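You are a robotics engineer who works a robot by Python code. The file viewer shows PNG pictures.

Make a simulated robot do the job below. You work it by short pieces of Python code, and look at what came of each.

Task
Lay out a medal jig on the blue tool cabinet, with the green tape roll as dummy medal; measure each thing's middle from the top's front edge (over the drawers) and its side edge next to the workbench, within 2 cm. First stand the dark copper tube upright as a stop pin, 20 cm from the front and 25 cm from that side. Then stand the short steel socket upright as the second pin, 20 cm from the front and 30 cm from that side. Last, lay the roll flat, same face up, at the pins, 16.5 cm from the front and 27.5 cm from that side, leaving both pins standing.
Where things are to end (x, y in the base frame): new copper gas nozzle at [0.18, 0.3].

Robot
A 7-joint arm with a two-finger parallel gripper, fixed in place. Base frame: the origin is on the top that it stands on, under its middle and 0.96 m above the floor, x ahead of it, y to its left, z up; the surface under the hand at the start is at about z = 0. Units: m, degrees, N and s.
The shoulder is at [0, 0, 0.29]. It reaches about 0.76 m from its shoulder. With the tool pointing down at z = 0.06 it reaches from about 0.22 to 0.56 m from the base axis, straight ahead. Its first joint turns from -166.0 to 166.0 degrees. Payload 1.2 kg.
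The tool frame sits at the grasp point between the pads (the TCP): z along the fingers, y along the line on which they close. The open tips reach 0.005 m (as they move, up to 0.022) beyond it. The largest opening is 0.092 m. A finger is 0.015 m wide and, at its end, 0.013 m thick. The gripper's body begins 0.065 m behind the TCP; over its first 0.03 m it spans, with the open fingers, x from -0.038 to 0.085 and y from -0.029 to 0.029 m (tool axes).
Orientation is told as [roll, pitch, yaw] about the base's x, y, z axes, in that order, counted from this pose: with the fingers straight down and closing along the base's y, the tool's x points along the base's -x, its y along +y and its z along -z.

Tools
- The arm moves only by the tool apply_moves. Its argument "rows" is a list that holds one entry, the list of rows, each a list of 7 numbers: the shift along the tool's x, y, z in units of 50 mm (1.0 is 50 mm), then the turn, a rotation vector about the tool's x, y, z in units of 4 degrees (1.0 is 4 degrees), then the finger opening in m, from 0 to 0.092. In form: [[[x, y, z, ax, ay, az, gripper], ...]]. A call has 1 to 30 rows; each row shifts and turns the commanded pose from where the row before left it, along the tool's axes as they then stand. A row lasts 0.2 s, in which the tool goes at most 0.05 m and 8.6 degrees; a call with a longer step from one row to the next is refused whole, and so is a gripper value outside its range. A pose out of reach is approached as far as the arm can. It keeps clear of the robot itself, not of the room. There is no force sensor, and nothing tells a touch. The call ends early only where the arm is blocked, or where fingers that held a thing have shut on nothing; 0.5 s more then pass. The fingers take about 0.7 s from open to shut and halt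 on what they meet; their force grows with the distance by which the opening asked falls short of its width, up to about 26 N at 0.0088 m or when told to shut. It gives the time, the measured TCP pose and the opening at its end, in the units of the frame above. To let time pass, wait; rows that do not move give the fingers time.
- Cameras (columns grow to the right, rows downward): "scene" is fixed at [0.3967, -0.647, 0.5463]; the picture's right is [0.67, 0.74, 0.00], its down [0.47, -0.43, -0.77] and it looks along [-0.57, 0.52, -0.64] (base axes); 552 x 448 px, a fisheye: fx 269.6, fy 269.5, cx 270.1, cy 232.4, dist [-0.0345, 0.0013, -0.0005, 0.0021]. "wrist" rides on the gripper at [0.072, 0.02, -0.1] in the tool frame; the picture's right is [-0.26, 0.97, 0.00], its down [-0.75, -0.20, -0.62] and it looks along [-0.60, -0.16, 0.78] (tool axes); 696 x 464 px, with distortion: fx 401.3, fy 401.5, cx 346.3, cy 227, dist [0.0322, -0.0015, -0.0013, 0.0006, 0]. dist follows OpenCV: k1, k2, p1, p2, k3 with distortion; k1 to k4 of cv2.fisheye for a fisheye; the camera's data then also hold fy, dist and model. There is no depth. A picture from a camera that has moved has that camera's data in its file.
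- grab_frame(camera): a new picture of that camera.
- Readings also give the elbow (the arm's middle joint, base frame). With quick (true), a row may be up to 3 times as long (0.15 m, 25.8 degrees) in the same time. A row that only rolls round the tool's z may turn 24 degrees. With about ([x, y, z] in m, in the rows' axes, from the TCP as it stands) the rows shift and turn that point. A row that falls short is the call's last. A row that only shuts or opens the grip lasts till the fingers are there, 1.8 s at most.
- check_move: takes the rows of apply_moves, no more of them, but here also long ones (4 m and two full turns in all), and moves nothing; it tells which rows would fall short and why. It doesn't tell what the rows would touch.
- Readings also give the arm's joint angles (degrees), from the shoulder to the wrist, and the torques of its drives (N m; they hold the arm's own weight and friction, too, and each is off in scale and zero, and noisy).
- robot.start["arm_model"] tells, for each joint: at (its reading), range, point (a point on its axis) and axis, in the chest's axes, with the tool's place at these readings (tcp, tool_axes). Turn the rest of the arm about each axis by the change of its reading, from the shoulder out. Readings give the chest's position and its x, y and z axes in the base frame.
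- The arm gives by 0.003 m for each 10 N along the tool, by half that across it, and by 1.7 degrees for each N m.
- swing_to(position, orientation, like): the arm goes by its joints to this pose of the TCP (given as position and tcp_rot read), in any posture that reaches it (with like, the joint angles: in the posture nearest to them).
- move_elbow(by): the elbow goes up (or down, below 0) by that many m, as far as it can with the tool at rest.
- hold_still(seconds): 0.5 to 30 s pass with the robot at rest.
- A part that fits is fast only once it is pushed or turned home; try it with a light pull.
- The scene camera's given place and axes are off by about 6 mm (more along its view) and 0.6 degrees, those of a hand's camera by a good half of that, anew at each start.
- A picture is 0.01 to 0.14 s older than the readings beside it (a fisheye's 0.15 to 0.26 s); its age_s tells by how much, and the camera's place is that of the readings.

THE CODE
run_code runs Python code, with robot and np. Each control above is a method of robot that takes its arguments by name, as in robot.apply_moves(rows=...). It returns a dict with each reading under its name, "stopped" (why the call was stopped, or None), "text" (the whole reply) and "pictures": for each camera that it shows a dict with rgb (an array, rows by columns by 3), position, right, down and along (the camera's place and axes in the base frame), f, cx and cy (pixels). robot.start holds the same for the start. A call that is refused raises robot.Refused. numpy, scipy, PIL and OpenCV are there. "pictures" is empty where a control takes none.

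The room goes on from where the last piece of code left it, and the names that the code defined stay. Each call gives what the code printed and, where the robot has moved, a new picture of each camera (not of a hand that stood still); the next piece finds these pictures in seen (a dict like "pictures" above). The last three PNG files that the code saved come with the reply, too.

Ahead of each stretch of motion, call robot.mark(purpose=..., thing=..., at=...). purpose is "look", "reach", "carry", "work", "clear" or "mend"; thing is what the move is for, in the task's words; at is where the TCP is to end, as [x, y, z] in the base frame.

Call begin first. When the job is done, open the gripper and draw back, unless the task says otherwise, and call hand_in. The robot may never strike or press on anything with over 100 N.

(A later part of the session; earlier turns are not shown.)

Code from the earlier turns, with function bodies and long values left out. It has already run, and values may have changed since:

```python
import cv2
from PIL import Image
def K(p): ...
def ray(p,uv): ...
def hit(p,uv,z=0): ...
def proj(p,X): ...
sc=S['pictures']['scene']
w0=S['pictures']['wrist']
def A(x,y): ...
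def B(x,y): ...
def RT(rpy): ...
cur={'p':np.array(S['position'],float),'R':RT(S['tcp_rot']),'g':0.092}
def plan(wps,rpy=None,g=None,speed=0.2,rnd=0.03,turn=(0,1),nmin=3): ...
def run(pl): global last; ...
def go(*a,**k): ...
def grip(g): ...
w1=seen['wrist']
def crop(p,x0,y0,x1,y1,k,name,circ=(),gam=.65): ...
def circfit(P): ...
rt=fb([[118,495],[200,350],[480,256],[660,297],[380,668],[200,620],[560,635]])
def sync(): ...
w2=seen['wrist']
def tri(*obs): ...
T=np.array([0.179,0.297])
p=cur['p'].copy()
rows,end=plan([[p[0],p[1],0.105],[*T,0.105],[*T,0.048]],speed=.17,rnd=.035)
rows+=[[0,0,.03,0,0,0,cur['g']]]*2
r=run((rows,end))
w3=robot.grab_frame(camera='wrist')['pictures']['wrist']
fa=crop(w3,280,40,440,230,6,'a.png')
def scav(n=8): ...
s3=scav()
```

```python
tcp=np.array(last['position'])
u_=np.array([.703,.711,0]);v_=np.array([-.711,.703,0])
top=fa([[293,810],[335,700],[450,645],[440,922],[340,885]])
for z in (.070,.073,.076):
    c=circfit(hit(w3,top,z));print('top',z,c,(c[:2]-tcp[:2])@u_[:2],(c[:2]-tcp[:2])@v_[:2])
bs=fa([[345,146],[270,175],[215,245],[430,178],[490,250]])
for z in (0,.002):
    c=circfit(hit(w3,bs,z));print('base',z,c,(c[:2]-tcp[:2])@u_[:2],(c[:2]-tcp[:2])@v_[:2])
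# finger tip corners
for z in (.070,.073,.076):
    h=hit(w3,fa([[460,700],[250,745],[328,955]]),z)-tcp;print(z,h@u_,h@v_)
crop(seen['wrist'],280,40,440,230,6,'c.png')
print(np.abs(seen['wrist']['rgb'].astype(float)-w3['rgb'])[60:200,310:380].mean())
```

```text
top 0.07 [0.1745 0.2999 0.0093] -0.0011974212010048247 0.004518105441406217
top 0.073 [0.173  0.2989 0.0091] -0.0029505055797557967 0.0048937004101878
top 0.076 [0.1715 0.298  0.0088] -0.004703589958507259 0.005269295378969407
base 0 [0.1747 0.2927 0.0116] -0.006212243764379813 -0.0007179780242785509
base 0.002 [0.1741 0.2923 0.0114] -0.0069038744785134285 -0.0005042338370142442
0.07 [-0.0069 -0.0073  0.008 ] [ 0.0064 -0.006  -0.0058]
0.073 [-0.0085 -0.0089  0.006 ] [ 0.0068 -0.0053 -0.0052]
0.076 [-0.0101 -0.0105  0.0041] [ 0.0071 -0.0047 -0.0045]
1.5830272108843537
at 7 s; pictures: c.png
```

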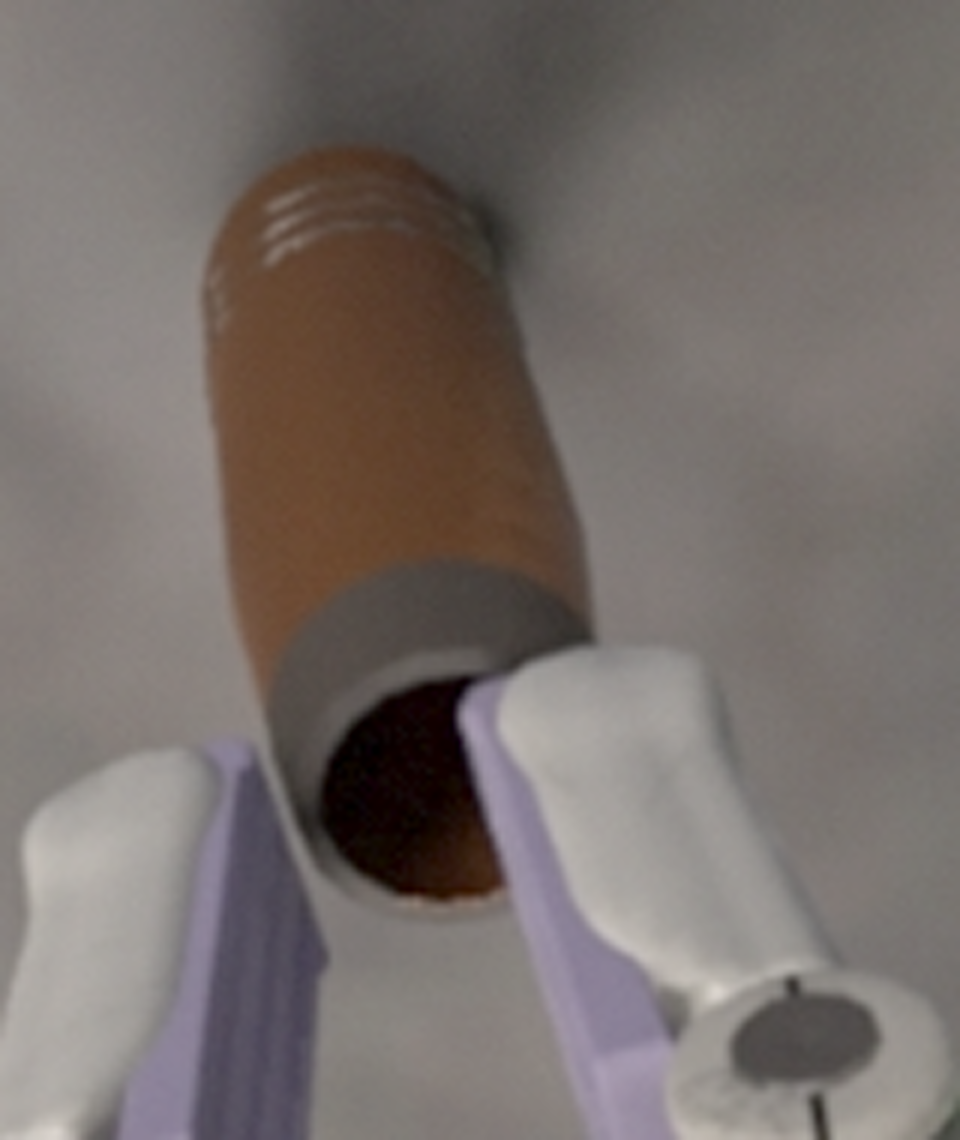

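```python
p=cur['p'].copy()
e=p-v_*.004-u_*.002+[0,0,.014]
robot.mark(purpose='mend',thing='dark copper tube',at=list(e))
r=go([p-v_*.004-u_*.002+[0,0,.005],e],speed=.02,rnd=.002)
```

```text
time: 9.2
position: [0.1791, 0.2947, 0.1041]
tcp_rot: [0.4, -0.2, 45.2]
opening: 0.0145
joint angles: [-56.6, 32.5, 2.4, 117.1, 1.1, 30.1, 12.9]
joint torques: [-0.21, -7.83, -0.08, -2.79, -0.02, 0.05, 0.05]
elbow: [0.0982, 0.1523, 0.5209]
joints allow a turn about the tool's z of: [160.0, -190.0]
chest position: [0.0012, 0.0009, 0.2898]
chest axes: [[1.0, 0.0, 0.0], [0.0, 1.0, 0.0], [0.0, 0.0, 1.0]]
cmd [0.18   0.2934 0.1056] stopped None
at 9 s; pictures: scene, wrist
```

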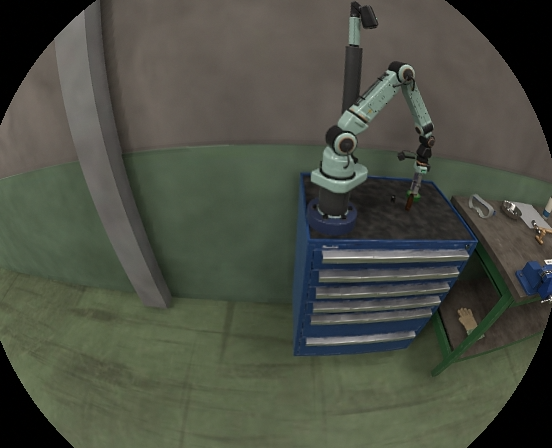

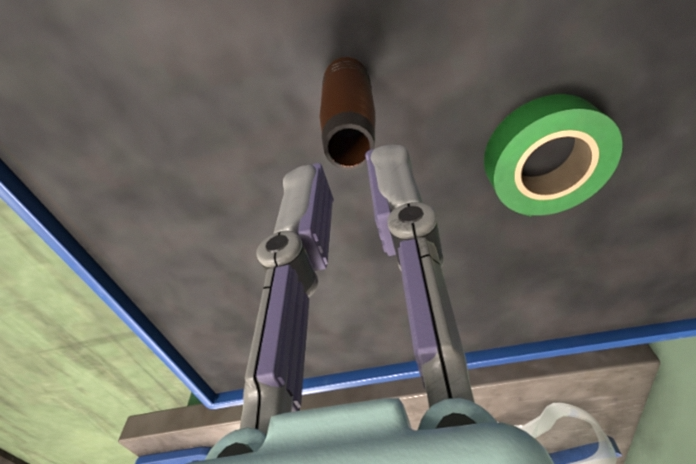

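```python
w4=robot.grab_frame(camera='wrist')['pictures']['wrist']
fa=crop(w4,300,40,400,180,7,'a.png',[(0.1747,0.2927,0,.0115),(0.1747,0.2927,.072,.0092)])
fb=crop(w4,470,80,640,230,6,'b.png')
# outer edge of the blue rim
def rim(p,cols,rng):
    im=p['rgb'].astype(float);b=im[...,2]-np.maximum(im[...,0],im[...,1]);o=[]
    for x in cols:
        y0,y1=rng(x);y0=max(0,int(y0));ys=np.where(b[y0:int(y1),x]>15)[0]
        if len(ys):o.append([x,y0+ys[-1]+.5])
    return np.array(o)
def edges(p,f,s,z=.012):
    F=hit(p,f,z)[:,:2];Sd=hit(p,s,z)[:,:2]
    def ln(P):
        m=P.mean(0);d=np.linalg.svd(P-m)[2][0];return m,d*np.sign(d[1])
    (m1,d1),(m2,d2)=ln(F),ln(Sd);t=np.linalg.solve(np.c_[d1,-d2],m2-m1);C=m1+d1*t[0]
    n1=np.array([-d1[1],d1[0]]);n2=np.array([-d2[1],d2[0]])
    print('corner',C,np.degrees(np.arctan2(d1[1],d1[0])),np.degrees(np.arctan2(d2[1],d2[0])))
    for a,b in((.2,.25),(.2,.3),(.165,.275)):print(C+np.linalg.solve([n1,n2],[a,b]))
    return C,n1,n2
E4=edges(w4,rim(w4,range(2,205,5),lambda x:(150+x*1.1,195+x*1.1)),rim(w4,[*range(215,240,3),*range(310,410,5),*range(475,695,5)],lambda x:(385-(x-210)*.155,420-(x-210)*.155)))
E0=edges(w0,rim(w0,range(2,390,5),lambda x:(85+x*.415,115+x*.415)),rim(w0,[*range(405,490,3),*range(540,645,3)],lambda x:(245-(x-400)*1.06,278-(x-400)*1.06)))
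```

```text
corner [0.5026 0.3313] 44.68058997679049 135.58551321925395
[0.182  0.2955]
[0.1464 0.2603]
[0.1892 0.2534]
corner [0.5023 0.3295] 45.10224204517354 135.1077916437755
[0.1841 0.2936]
[0.1488 0.2582]
[0.1913 0.2512]
at 9 s; pictures: a.png, b.png
```

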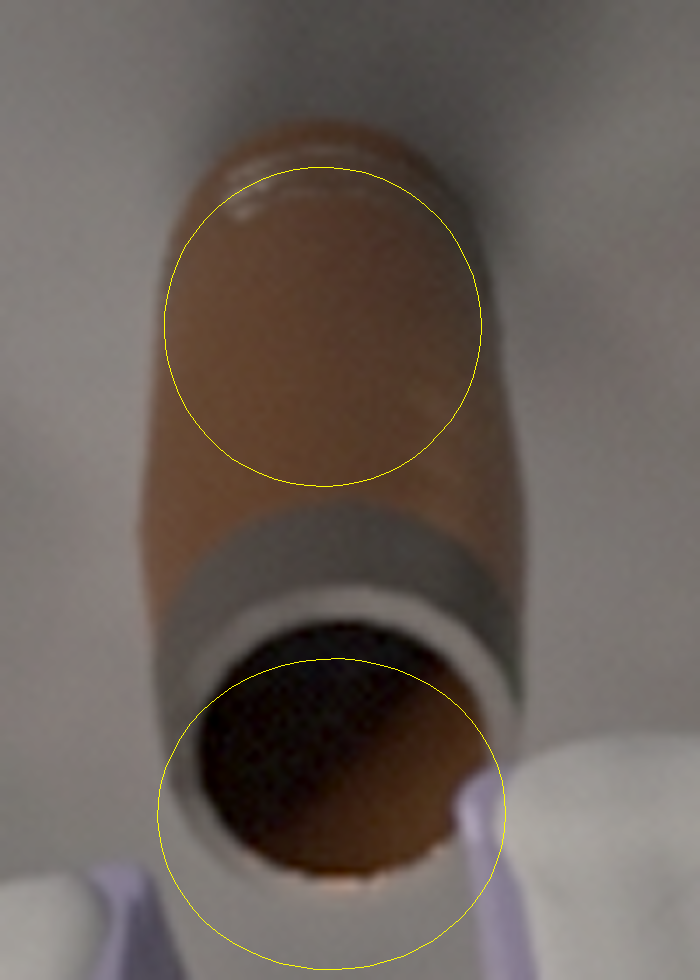

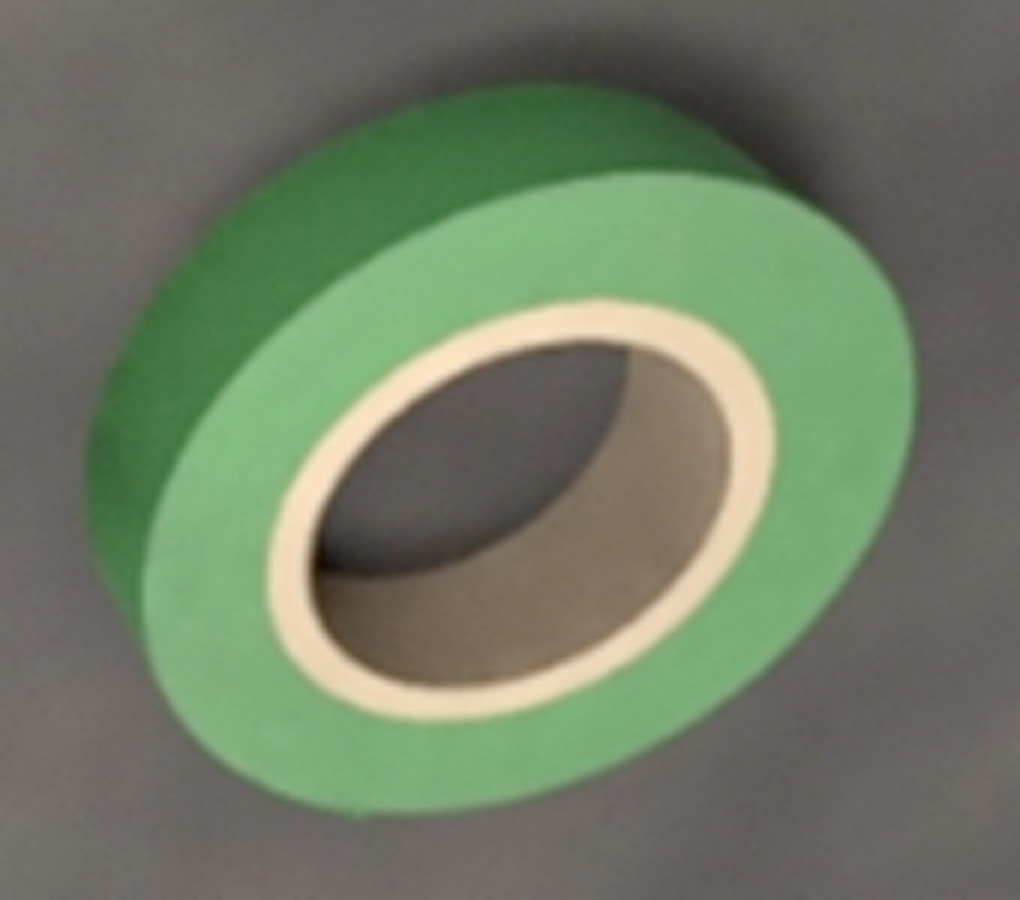

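```python
def fs(P,E=None):
    C,n1,n2=E or E4;d=np.array(P)[:2]-C;return np.array([d@n1,d@n2])
top=fa([[198,745],[345,620],[345,880],[470,680],[235,835],[240,665]])
for z in (.070,.072,.074):
    c=circfit(hit(w4,top,z));print('top',z,c,fs(c),fs(c,E0))
c=circfit(hit(w4,fa([[330,118],[230,160],[172,240],[420,148],[480,230]]),0));print('base',c,fs(c),fs(c,E0))
rt4=fb([[143,600],[240,365],[440,225],[660,172],[850,232],[915,390],[830,605],[600,765],[380,815],[200,745]])
for z in (.017,.019,.021):
    c=circfit(hit(w4,rt4,z));print(z,c,circfit(hit(w1,rt,z)),np.linalg.norm(hit(w4,fb([[550,82],[300,160],[150,300],[87,470]]))[:,:2]-c[:2],axis=1))
s4=scav();fc=crop(s4,380,165,440,220,16,'b.png',gam=.55)
print(hit(sc,fc([[445,700]])))
```

```text
top 0.07 [0.1719 0.2919 0.0076] [0.2045 0.2596] [0.2075 0.2598]
top 0.072 [0.171  0.2914 0.0075] [0.2048 0.2606] [0.2077 0.2608]
top 0.074 [0.1701 0.2909 0.0074] [0.205  0.2616] [0.208  0.2618]
base [0.1719 0.2916 0.0116] [0.2043 0.2599] [0.2073 0.2601]
0.017 [0.1512 0.4078 0.032 ] [0.1566 0.4102 0.0326] [0.0331 0.0334 0.0332 0.0324]
0.019 [0.1508 0.4061 0.0317] [0.1548 0.4083 0.0323] [0.0319 0.0317 0.0316 0.0313]
0.021 [0.1504 0.4045 0.0314] [0.1531 0.4065 0.032 ] [0.0307 0.0301 0.03   0.0304]
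[[0.1618 0.3109 0.    ]]
at 9 s; pictures: b.png
```

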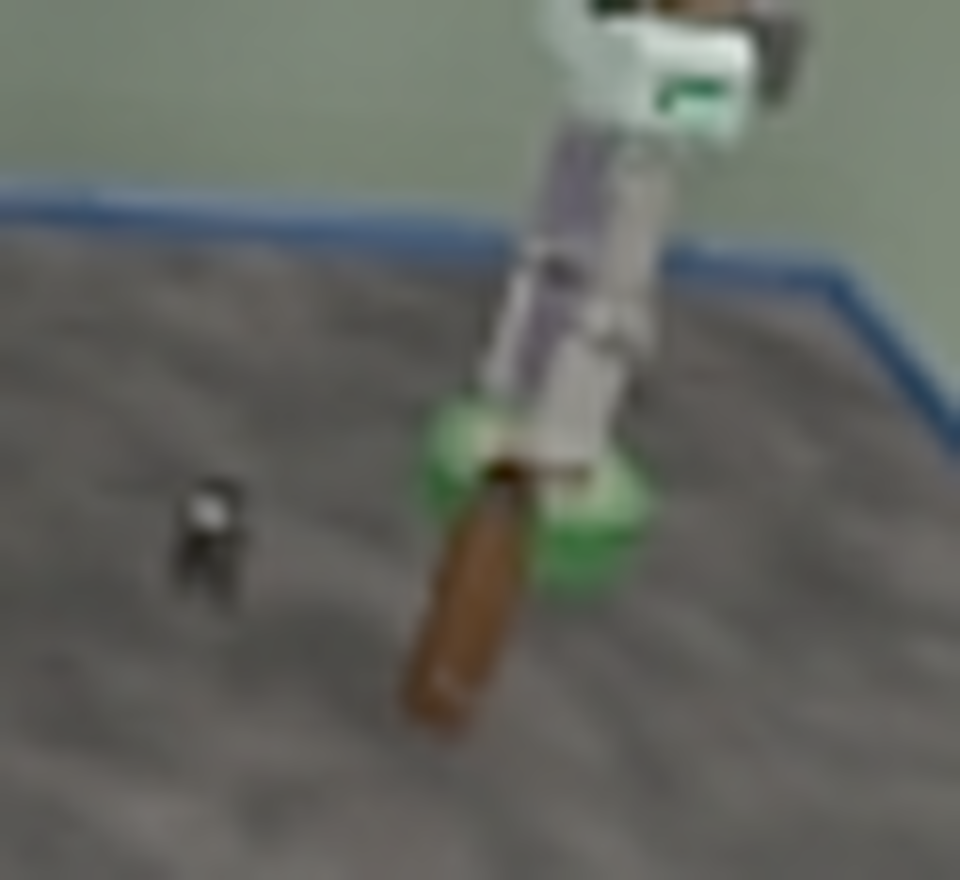

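```python
So=np.array([0.101,0.2915])
robot.mark(purpose='reach',thing='short steel socket',at=[*So,0.027])
r=go([[0.15,0.293,0.115],[*So,0.105],[*So,0.027]],[0,0,45],0.05,speed=.15,rnd=.03)
```

```text
time: 11.1
position: [0.1012, 0.2931, 0.025]
tcp_rot: [-0.2, -0.3, 45.3]
opening: 0.0498
joint angles: [-65.1, 44.0, 8.3, 123.9, 6.2, 12.2, 24.5]
joint torques: [-0.31, -7.12, 0.24, -1.09, -0.01, -0.16, 0.02]
elbow: [0.0909, 0.2032, 0.4779]
joints allow a turn about the tool's z of: [150.0, -170.0]
chest position: [0.0012, 0.0009, 0.2898]
chest axes: [[1.0, 0.0, 0.0], [0.0, 1.0, 0.0], [0.0, 0.0, 1.0]]
cmd [0.101  0.2915 0.027 ] stopped None
at 11 s; pictures: scene, wrist
```

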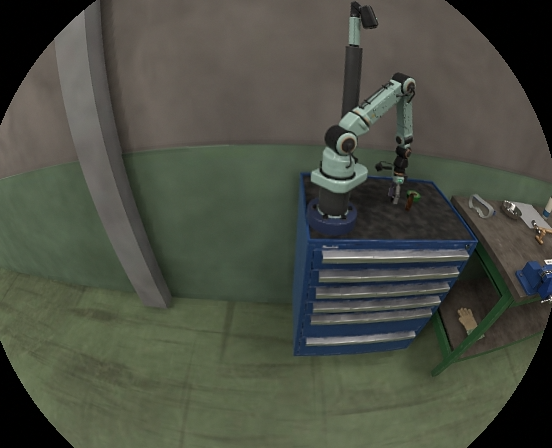

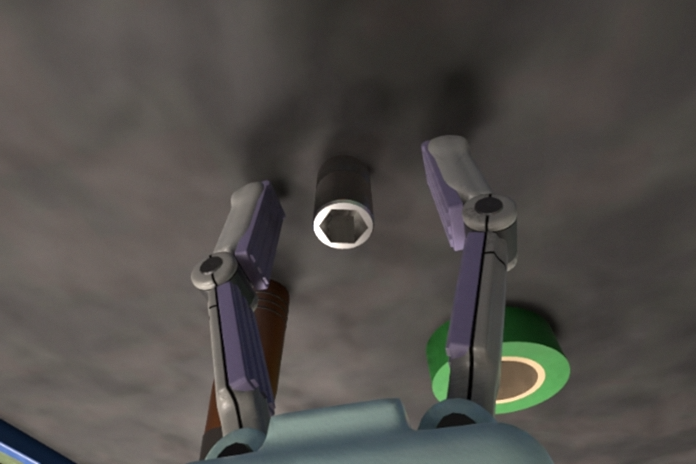

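```python
w5=seen['wrist']
X,e=tri((w1,[280+453.5/6-.5,50+1004.5/6-.5]),(w2,[377.5,322]),(w5,[343,225]));print(X,e)
d=X-np.array(last['position']);print(d@u_,d@v_)
if abs(d@u_)<.003 and abs(d@v_)<.004:
    r=grip(0.0)
```

```text
[0.101  0.2912 0.0313] [0.0001, 0.0003, 0.0004]
-0.0014957995644614408 -0.001209806639512421
time: 12.1
position: [0.1011, 0.2929, 0.025]
tcp_rot: [-0.2, -0.3, 45.3]
opening: 0.0167
joint angles: [-65.0, 44.0, 8.3, 124.0, 6.2, 12.1, 24.5]
joint torques: [-0.45, -7.3, 0.23, -1.45, -0.02, -0.09, 0.04]
elbow: [0.0909, 0.2032, 0.4779]
joints allow a turn about the tool's z of: [150.0, -170.0]
chest position: [0.0012, 0.0009, 0.2898]
chest axes: [[1.0, 0.0, 0.0], [0.0, 1.0, 0.0], [0.0, 0.0, 1.0]]
cmd [0.101  0.2915 0.027 ] stopped None
at 12 s; pictures: scene, wrist
```

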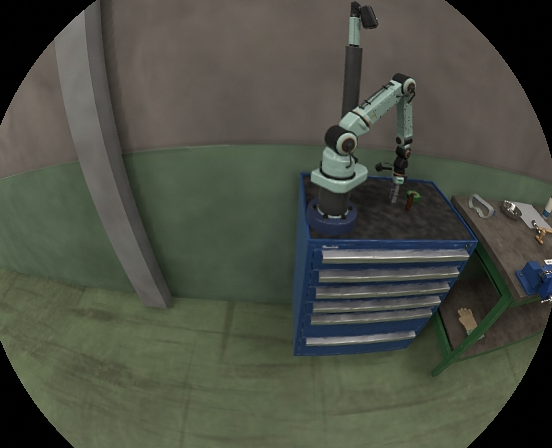

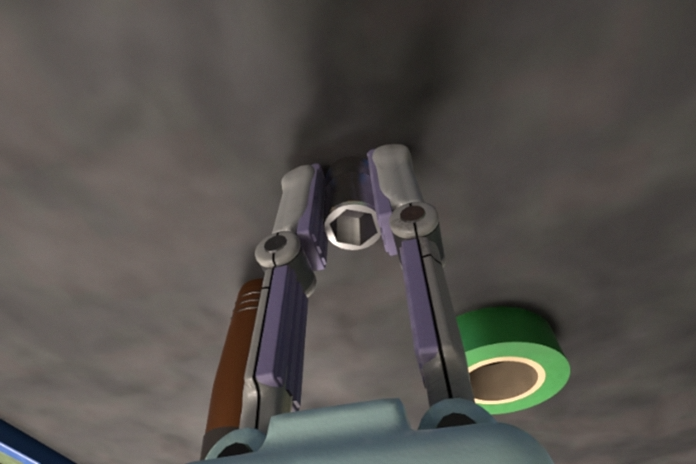

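```python
T2=np.array([0.1455,0.258])
robot.mark(purpose='carry',thing='short steel socket',at=[*T2,0.025])
p=cur['p'].copy()
rows,end=plan([[p[0],p[1],0.045],[*T2,0.045],[*T2,0.028]],speed=.09,rnd=.015)
rows+=[[0,0,.02,0,0,0,cur['g']]];end['p']=end['p']-[0,0,.001]
r=run((rows,end))
```

```text
time: 14.1
position: [0.1447, 0.2575, 0.0254]
tcp_rot: [-0.2, -0.2, 45.3]
opening: 0.0167
joint angles: [-57.8, 42.9, 4.3, 127.2, 3.2, 9.8, 15.1]
joint torques: [0.24, -7.89, -0.34, -0.98, -0.01, -0.1, 0.0]
elbow: [0.1134, 0.1883, 0.4823]
joints allow a turn about the tool's z of: [160.0, -190.0]
chest position: [0.0012, 0.0009, 0.2898]
chest axes: [[1.0, 0.0, 0.0], [0.0, 1.0, 0.0], [0.0, 0.0, 1.0]]
cmd [0.1455 0.258  0.027 ] stopped None
at 14 s; pictures: scene, wrist
```

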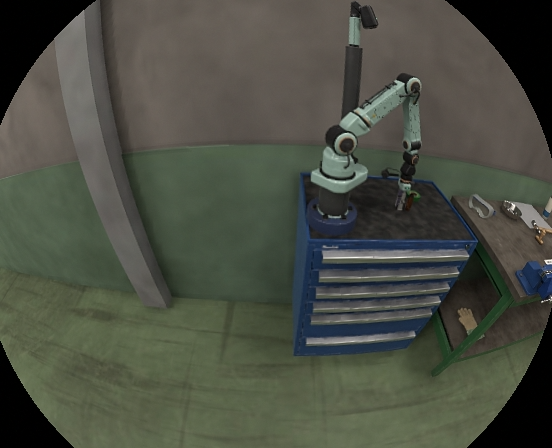

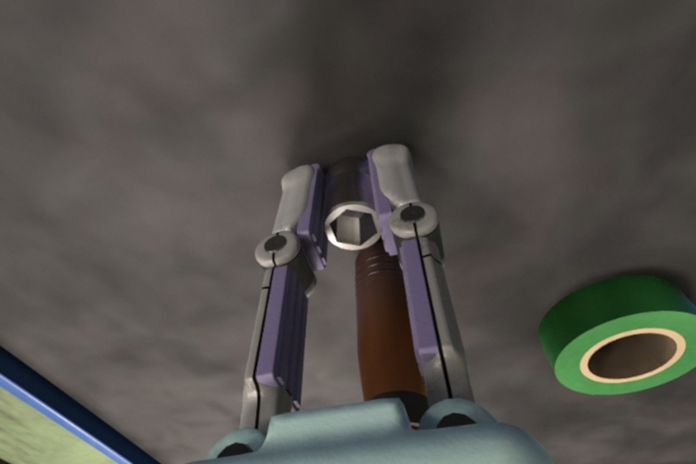

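```python
p=cur['p'].copy()
Ro=np.array([0.1515,0.406])
robot.mark(purpose='clear',thing='short steel socket',at=[p[0],p[1],0.115])
save=dict(cur)
cur['g']=.04
up=plan([[p[0],p[1],0.115]],speed=.16)
cur.update(up[1])
toroll=plan([[p[0],p[1]+.02,0.135],[*Ro,0.125],[*Ro,0.055]],[0,0,135],0.092,speed=.2)
cur.update(save)
print(robot.check_move(rows=[up[0]+toroll[0]+[[0,0,.66,0,0,0,.092]]])['text'])
r=run(([[0,0,0,0,0,0,.04]]+up[0],up[1]))
w6=robot.grab_frame(camera='wrist')['pictures']['wrist']
Image.fromarray(w6['rgb']).save('a.png')
```

```text
every row is in reach
time: 16.2
position: [0.1453, 0.2593, 0.1131]
tcp_rot: [-0.2, -0.2, 45.3]
opening: 0.0396
joint angles: [-56.7, 25.4, 5.5, 128.7, 2.9, 25.8, 15.1]
joint torques: [-0.07, -6.82, -0.11, -2.66, 0.0, 0.01, 0.02]
elbow: [0.0824, 0.1274, 0.538]
joints allow a turn about the tool's z of: [160.0, -190.0]
chest position: [0.0012, 0.0009, 0.2898]
chest axes: [[1.0, 0.0, 0.0], [0.0, 1.0, 0.0], [0.0, 0.0, 1.0]]
cmd [0.1455 0.258  0.115 ] stopped None
at 16 s; pictures: scene, wrist, a.png
```

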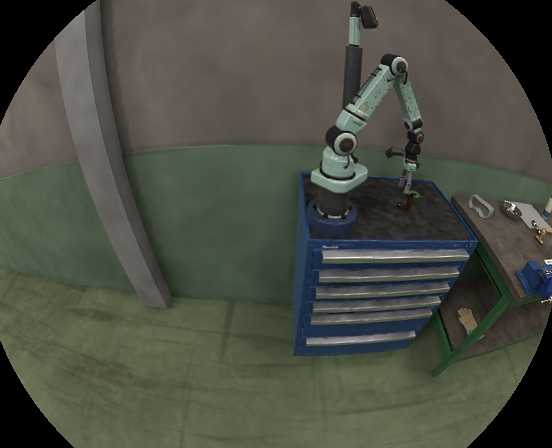

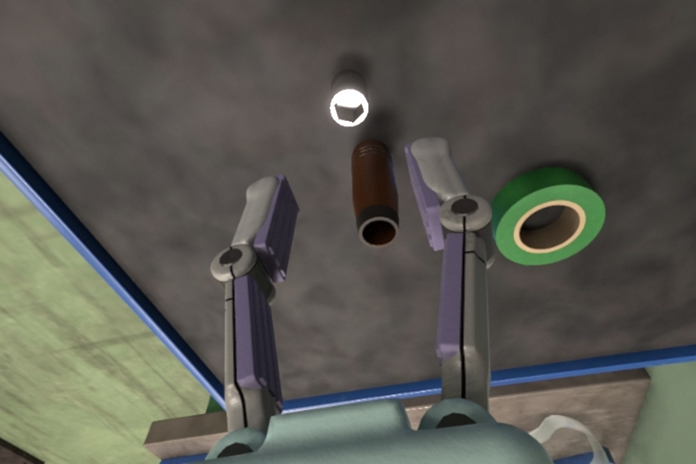

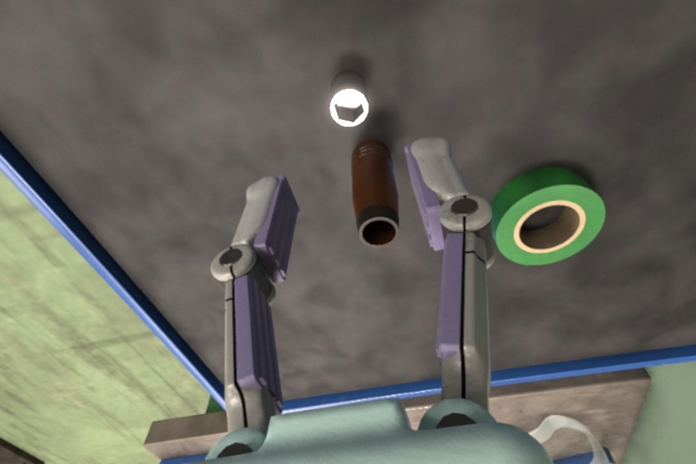

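```python
Ps=hit(w6,[[349.3,107.5]],.031)[0];Pt=hit(w6,[[378,232]],.073)[0];Pr=hit(w6,[[549.5,227]],.019)[0]
print(Ps,fs(Ps),Pt,fs(Pt),Pr)
robot.mark(purpose='reach',thing='green tape roll',at=[*Ro,0.05])
r=go([[p[0],p[1]+.03,0.13],[*Ro,0.125],[*Ro,0.05]],[0,0,135],0.092,speed=.2,rnd=.04)
```

```text
[0.1436 0.2582 0.031 ] [0.2005 0.3035] [0.172  0.2896 0.073 ] [0.2028 0.2612] [0.1521 0.4049 0.019 ]
time: 20.0
position: [0.149, 0.4064, 0.0494]
tcp_rot: [0.0, 0.2, 135.1]
opening: 0.0922
joint angles: [-72.8, 52.6, -5.3, 90.7, -5.1, 36.9, -62.5]
joint torques: [-0.44, -9.05, -0.76, -2.72, -0.05, -0.14, 0.02]
elbow: [0.0758, 0.236, 0.4432]
joints allow a turn about the tool's z of: [270.0, -30.0]
chest position: [0.0012, 0.0009, 0.2898]
chest axes: [[1.0, 0.0, 0.0], [0.0, 1.0, 0.0], [0.0, 0.0, 1.0]]
cmd [0.1515 0.406  0.05  ] stopped None
at 20 s; pictures: scene, wrist
```

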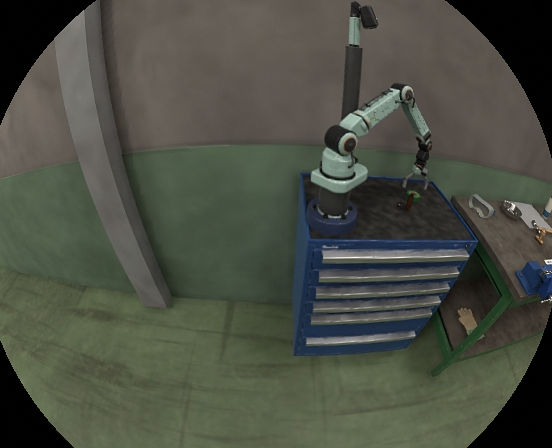

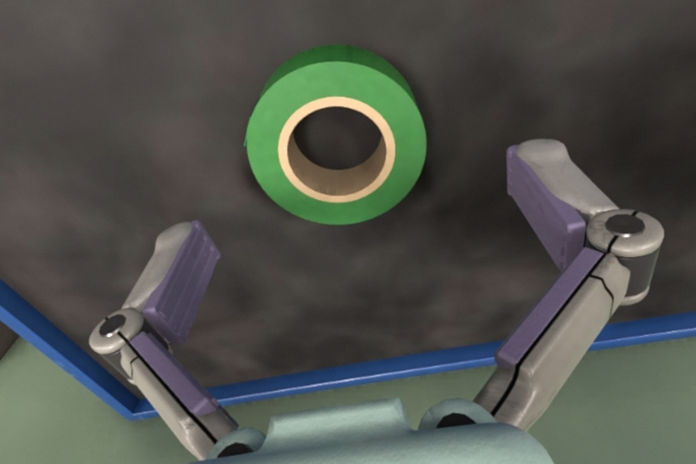

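```python
w7=seen['wrist']
def core(p,z):
    im=p['rgb'].astype(int);m=((im[...,0]>175)&(im[...,0]-im[...,2]>35)&(im[...,0]>im[...,1]+8)).astype(np.uint8)
    cs,_=cv2.findContours(m[:330],cv2.RETR_EXTERNAL,cv2.CHAIN_APPROX_NONE)
    c=max(cs,key=cv2.contourArea).reshape(-1,2);return circfit(hit(p,c,z))
c=core(w7,.019);print(c,circfit(hit(w7,[[247,145],[336,61],[426,145],[338,225]],.019)))
d=c[:2]-np.array(last['position'])[:2];print(d)
if np.linalg.norm(d)<.01:
    robot.mark(purpose='reach',thing='green tape roll',at=[*c[:2],0.02])
    rows,end=plan([[*(cur['p'][:2]+d),0.021]],speed=.08)
    rows.append([0,0,0,0,0,0,0.0]);end['g']=0.0
    r=run((rows,end))
```

```text
[0.154  0.4039 0.021 ] [0.1537 0.4042 0.0327]
[ 0.005  -0.0025]
time: 22.1
position: [0.1564, 0.4058, 0.0203]
tcp_rot: [-0.1, 0.1, 135.1]
opening: 0.0616
joint angles: [-72.0, 56.8, -5.4, 89.5, -5.3, 33.8, -63.1]
joint torques: [-0.28, -8.79, -0.44, -2.27, 0.06, -0.17, 0.05]
elbow: [0.0803, 0.2453, 0.4215]
joints allow a turn about the tool's z of: [280.0, -30.0]
chest position: [0.0012, 0.0009, 0.2898]
chest axes: [[1.0, 0.0, 0.0], [0.0, 1.0, 0.0], [0.0, 0.0, 1.0]]
cmd [0.1565 0.4035 0.021 ] stopped None
at 22 s; pictures: scene, wrist
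```

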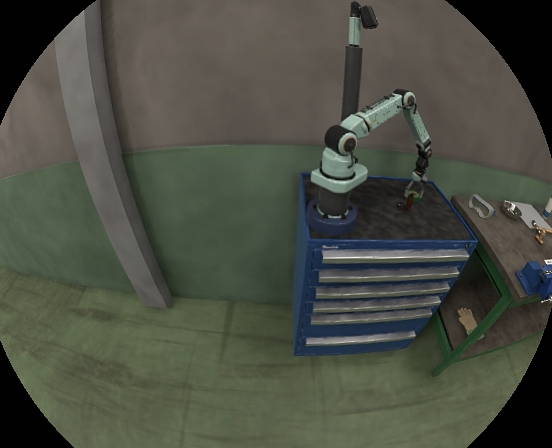

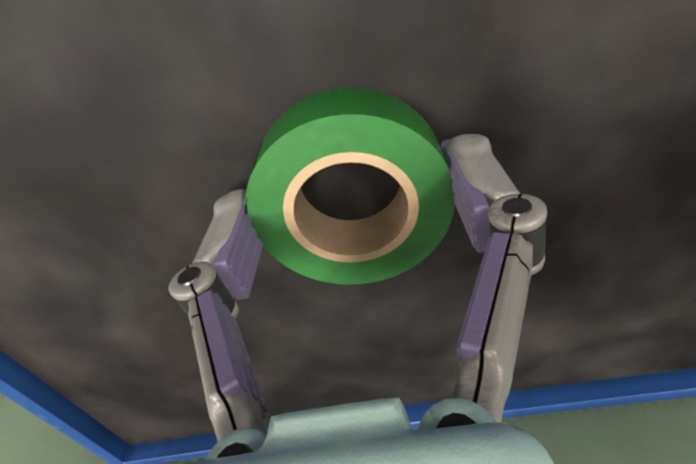

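```python
def XY(f,s,z):
    C,n1,n2=E4;return [*(C+np.linalg.solve([n1,n2],[f,s])),z]
print(fs(cur['p']),core(seen['wrist'],.019))
robot.mark(purpose='carry',thing='green tape roll',at=XY(.161,.28,.02))
pl=plan([cur['p']+[0,0,.025],XY(.235,.16,.046),XY(.132,.16,.046),XY(.132,.28,.04),XY(.148,.28,.027)],speed=.15,rnd=.05)
c=robot.check_move(rows=[pl[0]]);print(c['text'])
if 'every row is in reach' in c['text']: r=run(pl)
```

```text
[0.2947 0.1907] [0.1538 0.4043 0.0194]
every row is in reach
time: 25.8
position: [0.1959, 0.2396, 0.0257]
tcp_rot: [-0.1, 0.1, 135.2]
opening: 0.0616
joint angles: [-61.5, 44.6, -14.5, 123.8, -10.3, 12.3, -81.9]
joint torques: [-0.04, -7.17, -0.94, -1.34, -0.06, -0.13, 0.04]
elbow: [0.1139, 0.1939, 0.4754]
joints allow a turn about the tool's z of: [260.0, -90.0]
chest position: [0.0012, 0.0009, 0.2898]
chest axes: [[1.0, 0.0, 0.0], [0.0, 1.0, 0.0], [0.0, 0.0, 1.0]]
cmd [0.1978 0.238  0.027 ] stopped None
at 26 s; pictures: scene, wrist
```

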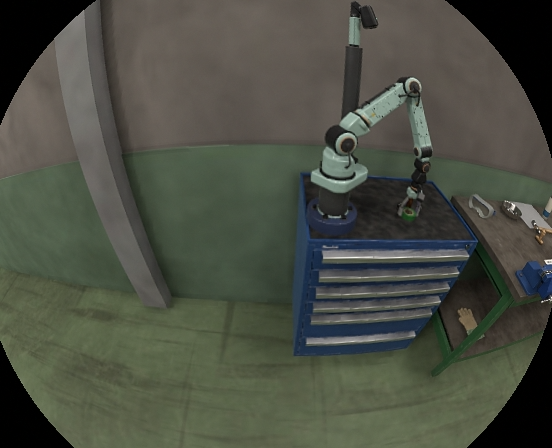

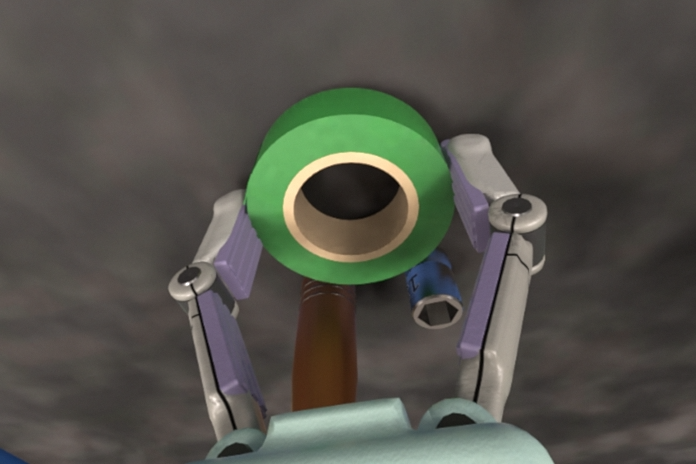

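```python
w8=seen['wrist'];zr=.019+last['position'][2]-.0203
cr=circfit(hit(w8,[[248,197],[351,114],[454,197],[352,285]],zr));print(cr,fs(cr),core(w8,zr))
ps=hit(w8,[[437,312]],.031)[0];print(ps,fs(ps))
crop(w8,230,70,500,420,3,'a.png',[(*cr[:2],zr,cr[2]),(.172,.2906,.005,.012),(.172,.2906,.05,.012),(*Ps[:2],.031,.0095),(*Ps[:2],0,.0095)])
```

```text
[0.1936 0.2395 0.0329] [0.1521 0.2819] [0.194  0.2392 0.0199]
[0.1455 0.2586 0.031 ] [0.1994 0.3019]
at 26 s; pictures: a.png
```

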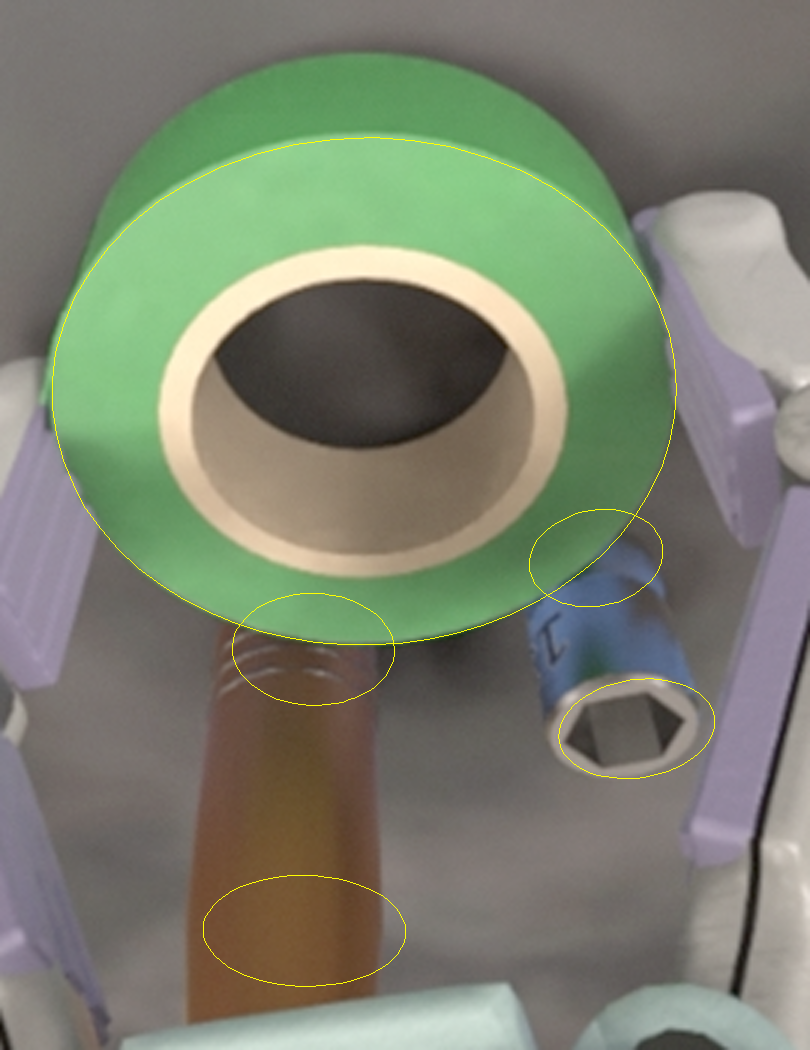

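```python
e=cur['p']+v_*.0085+u_*.001;e[2]=.021
r=go([[e[0],e[1],.0245],e],speed=.03,rnd=.003)
```

```text
time: 27.0
position: [0.1925, 0.2454, 0.0216]
tcp_rot: [-0.1, 0.1, 135.2]
opening: 0.0616
joint angles: [-63.3, 46.0, -15.2, 122.9, -11.0, 12.0, -80.2]
joint torques: [-0.1, -6.26, -0.8, -1.76, 0.0, -0.09, 0.06]
elbow: [0.1115, 0.2017, 0.4738]
joints allow a turn about the tool's z of: [260.0, -90.0]
chest position: [0.0012, 0.0009, 0.2898]
chest axes: [[1.0, 0.0, 0.0], [0.0, 1.0, 0.0], [0.0, 0.0, 1.0]]
cmd [0.1924 0.2447 0.021 ] stopped None
at 27 s; pictures: scene, wrist
```

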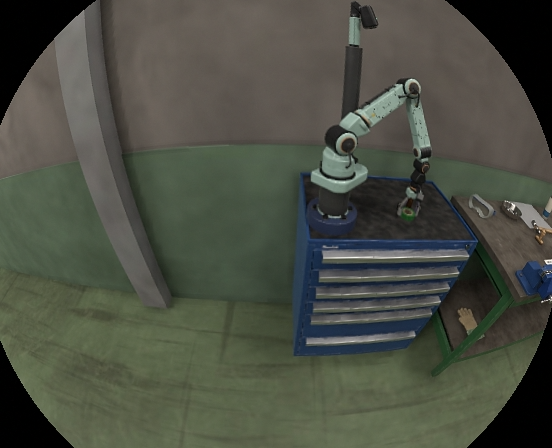

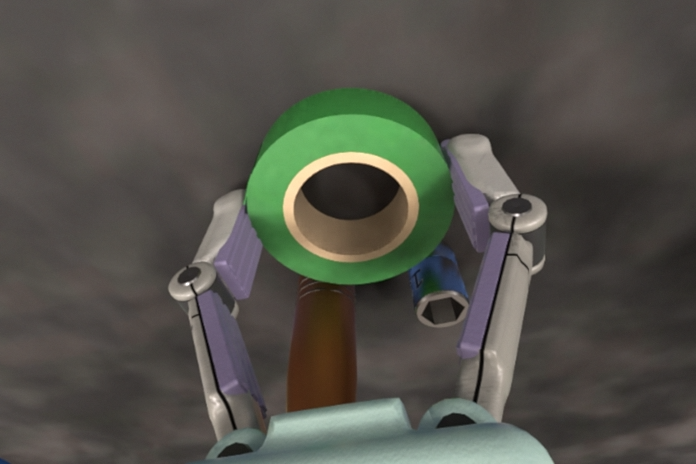

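```python
rows,end=plan([cur['p']+v_*.001+[0,0,-.0015]],nmin=1)
r=run((rows,end))
p=cur['p'].copy()
robot.mark(purpose='clear',thing='green tape roll',at=[p[0],p[1],0.17])
cur['g']=.088
up=plan([[p[0],p[1],.17]],speed=.17)
r=run(([[0,0,0,0,0,0,.088]]+up[0],up[1]))
```

```text
time: 27.4
position: [0.1924, 0.2457, 0.0215]
tcp_rot: [-0.1, 0.1, 135.1]
opening: 0.0616
joint angles: [-63.3, 46.0, -15.1, 122.8, -11.0, 12.0, -80.2]
joint torques: [-1.3, -6.23, -0.11, -1.4, -0.15, -0.2, 0.09]
elbow: [0.1115, 0.2017, 0.4738]
joints allow a turn about the tool's z of: [260.0, -90.0]
chest position: [0.0012, 0.0009, 0.2898]
chest axes: [[1.0, 0.0, 0.0], [0.0, 1.0, 0.0001], [0.0, -0.0001, 1.0]]
cmd [0.1917 0.2454 0.0195] stopped None
time: 29.8
position: [0.192, 0.246, 0.1693]
tcp_rot: [-0.1, 0.1, 135.0]
opening: 0.0878
joint angles: [-65.8, 18.8, -16.9, 122.8, -6.8, 38.9, -81.1]
joint torques: [-0.53, -6.48, -0.58, -2.93, 0.12, 0.02, 0.03]
elbow: [0.0575, 0.1067, 0.5537]
joints allow a turn about the tool's z of: [250.0, -90.0]
chest position: [0.0012, 0.0009, 0.2898]
chest axes: [[1.0, 0.0, 0.0], [0.0, 1.0, 0.0], [0.0, 0.0, 1.0]]
cmd [0.1917 0.2454 0.17  ] stopped None
at 30 s; pictures: scene, wrist
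```

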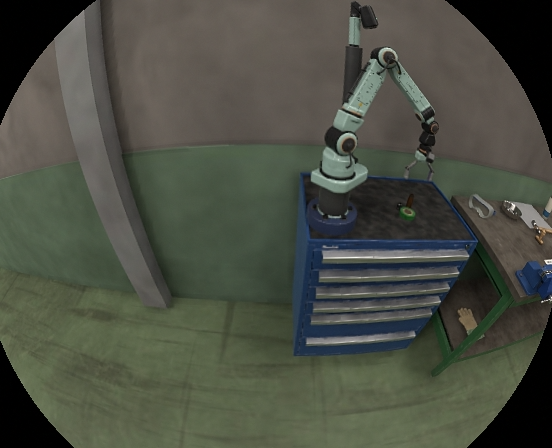

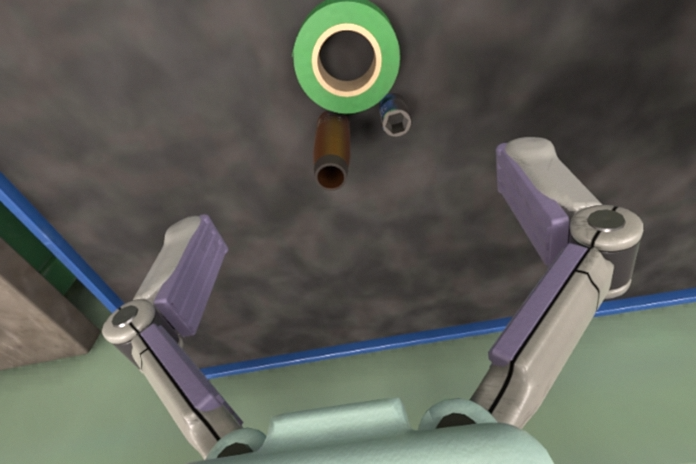

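```python
w9=seen['wrist']
for n,P in (('tube',hit(w9,[[331,176]],.072)[0]),('socket',hit(w9,[[396.5,122.5]],.031)[0]),('roll',core(w9,.019))):
    print(n,P,fs(P),fs(P,E0))
print('side edge check',[fs(q) for q in hit(w9,[[0,197],[110,314]],.012)])
crop(scav(),380,180,440,235,14,'b.png',gam=.6)
```

```text
tube [0.1763 0.289  0.072 ] [0.1994 0.2586] [0.2023 0.2588]
socket [0.1485 0.2572 0.031 ] [0.1963 0.3008] [0.1996 0.3009]
roll [0.1918 0.2447 0.0199] [0.157  0.2794] [0.16   0.2792]
side edge check [array([ 0.1896, -0.0005]), array([ 0.3304, -0.0072])]
at 30 s; pictures: b.png
```

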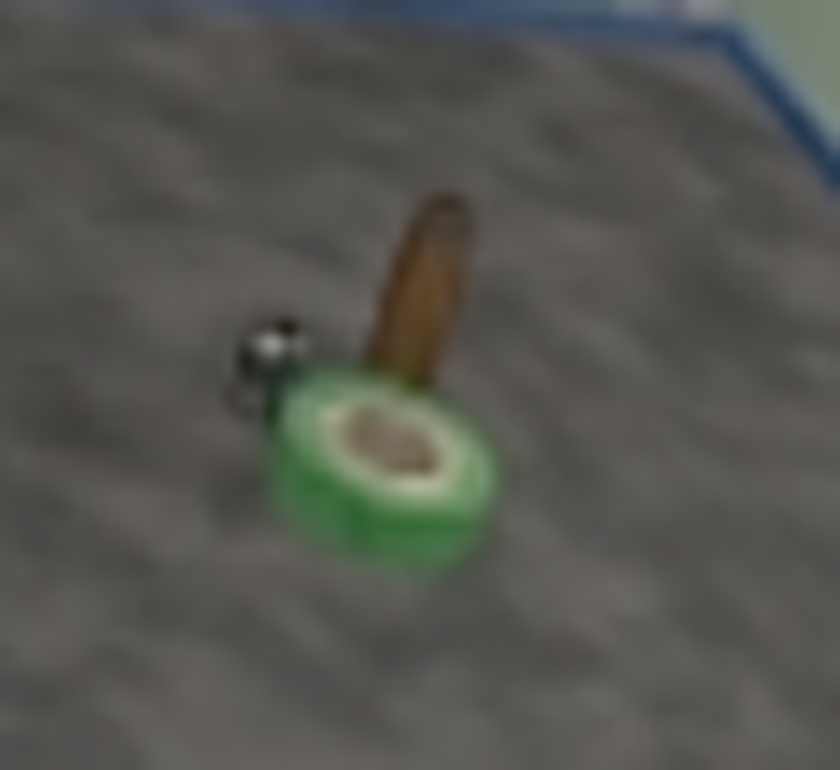

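Request:
hand_in()

```text
Handed in.
```

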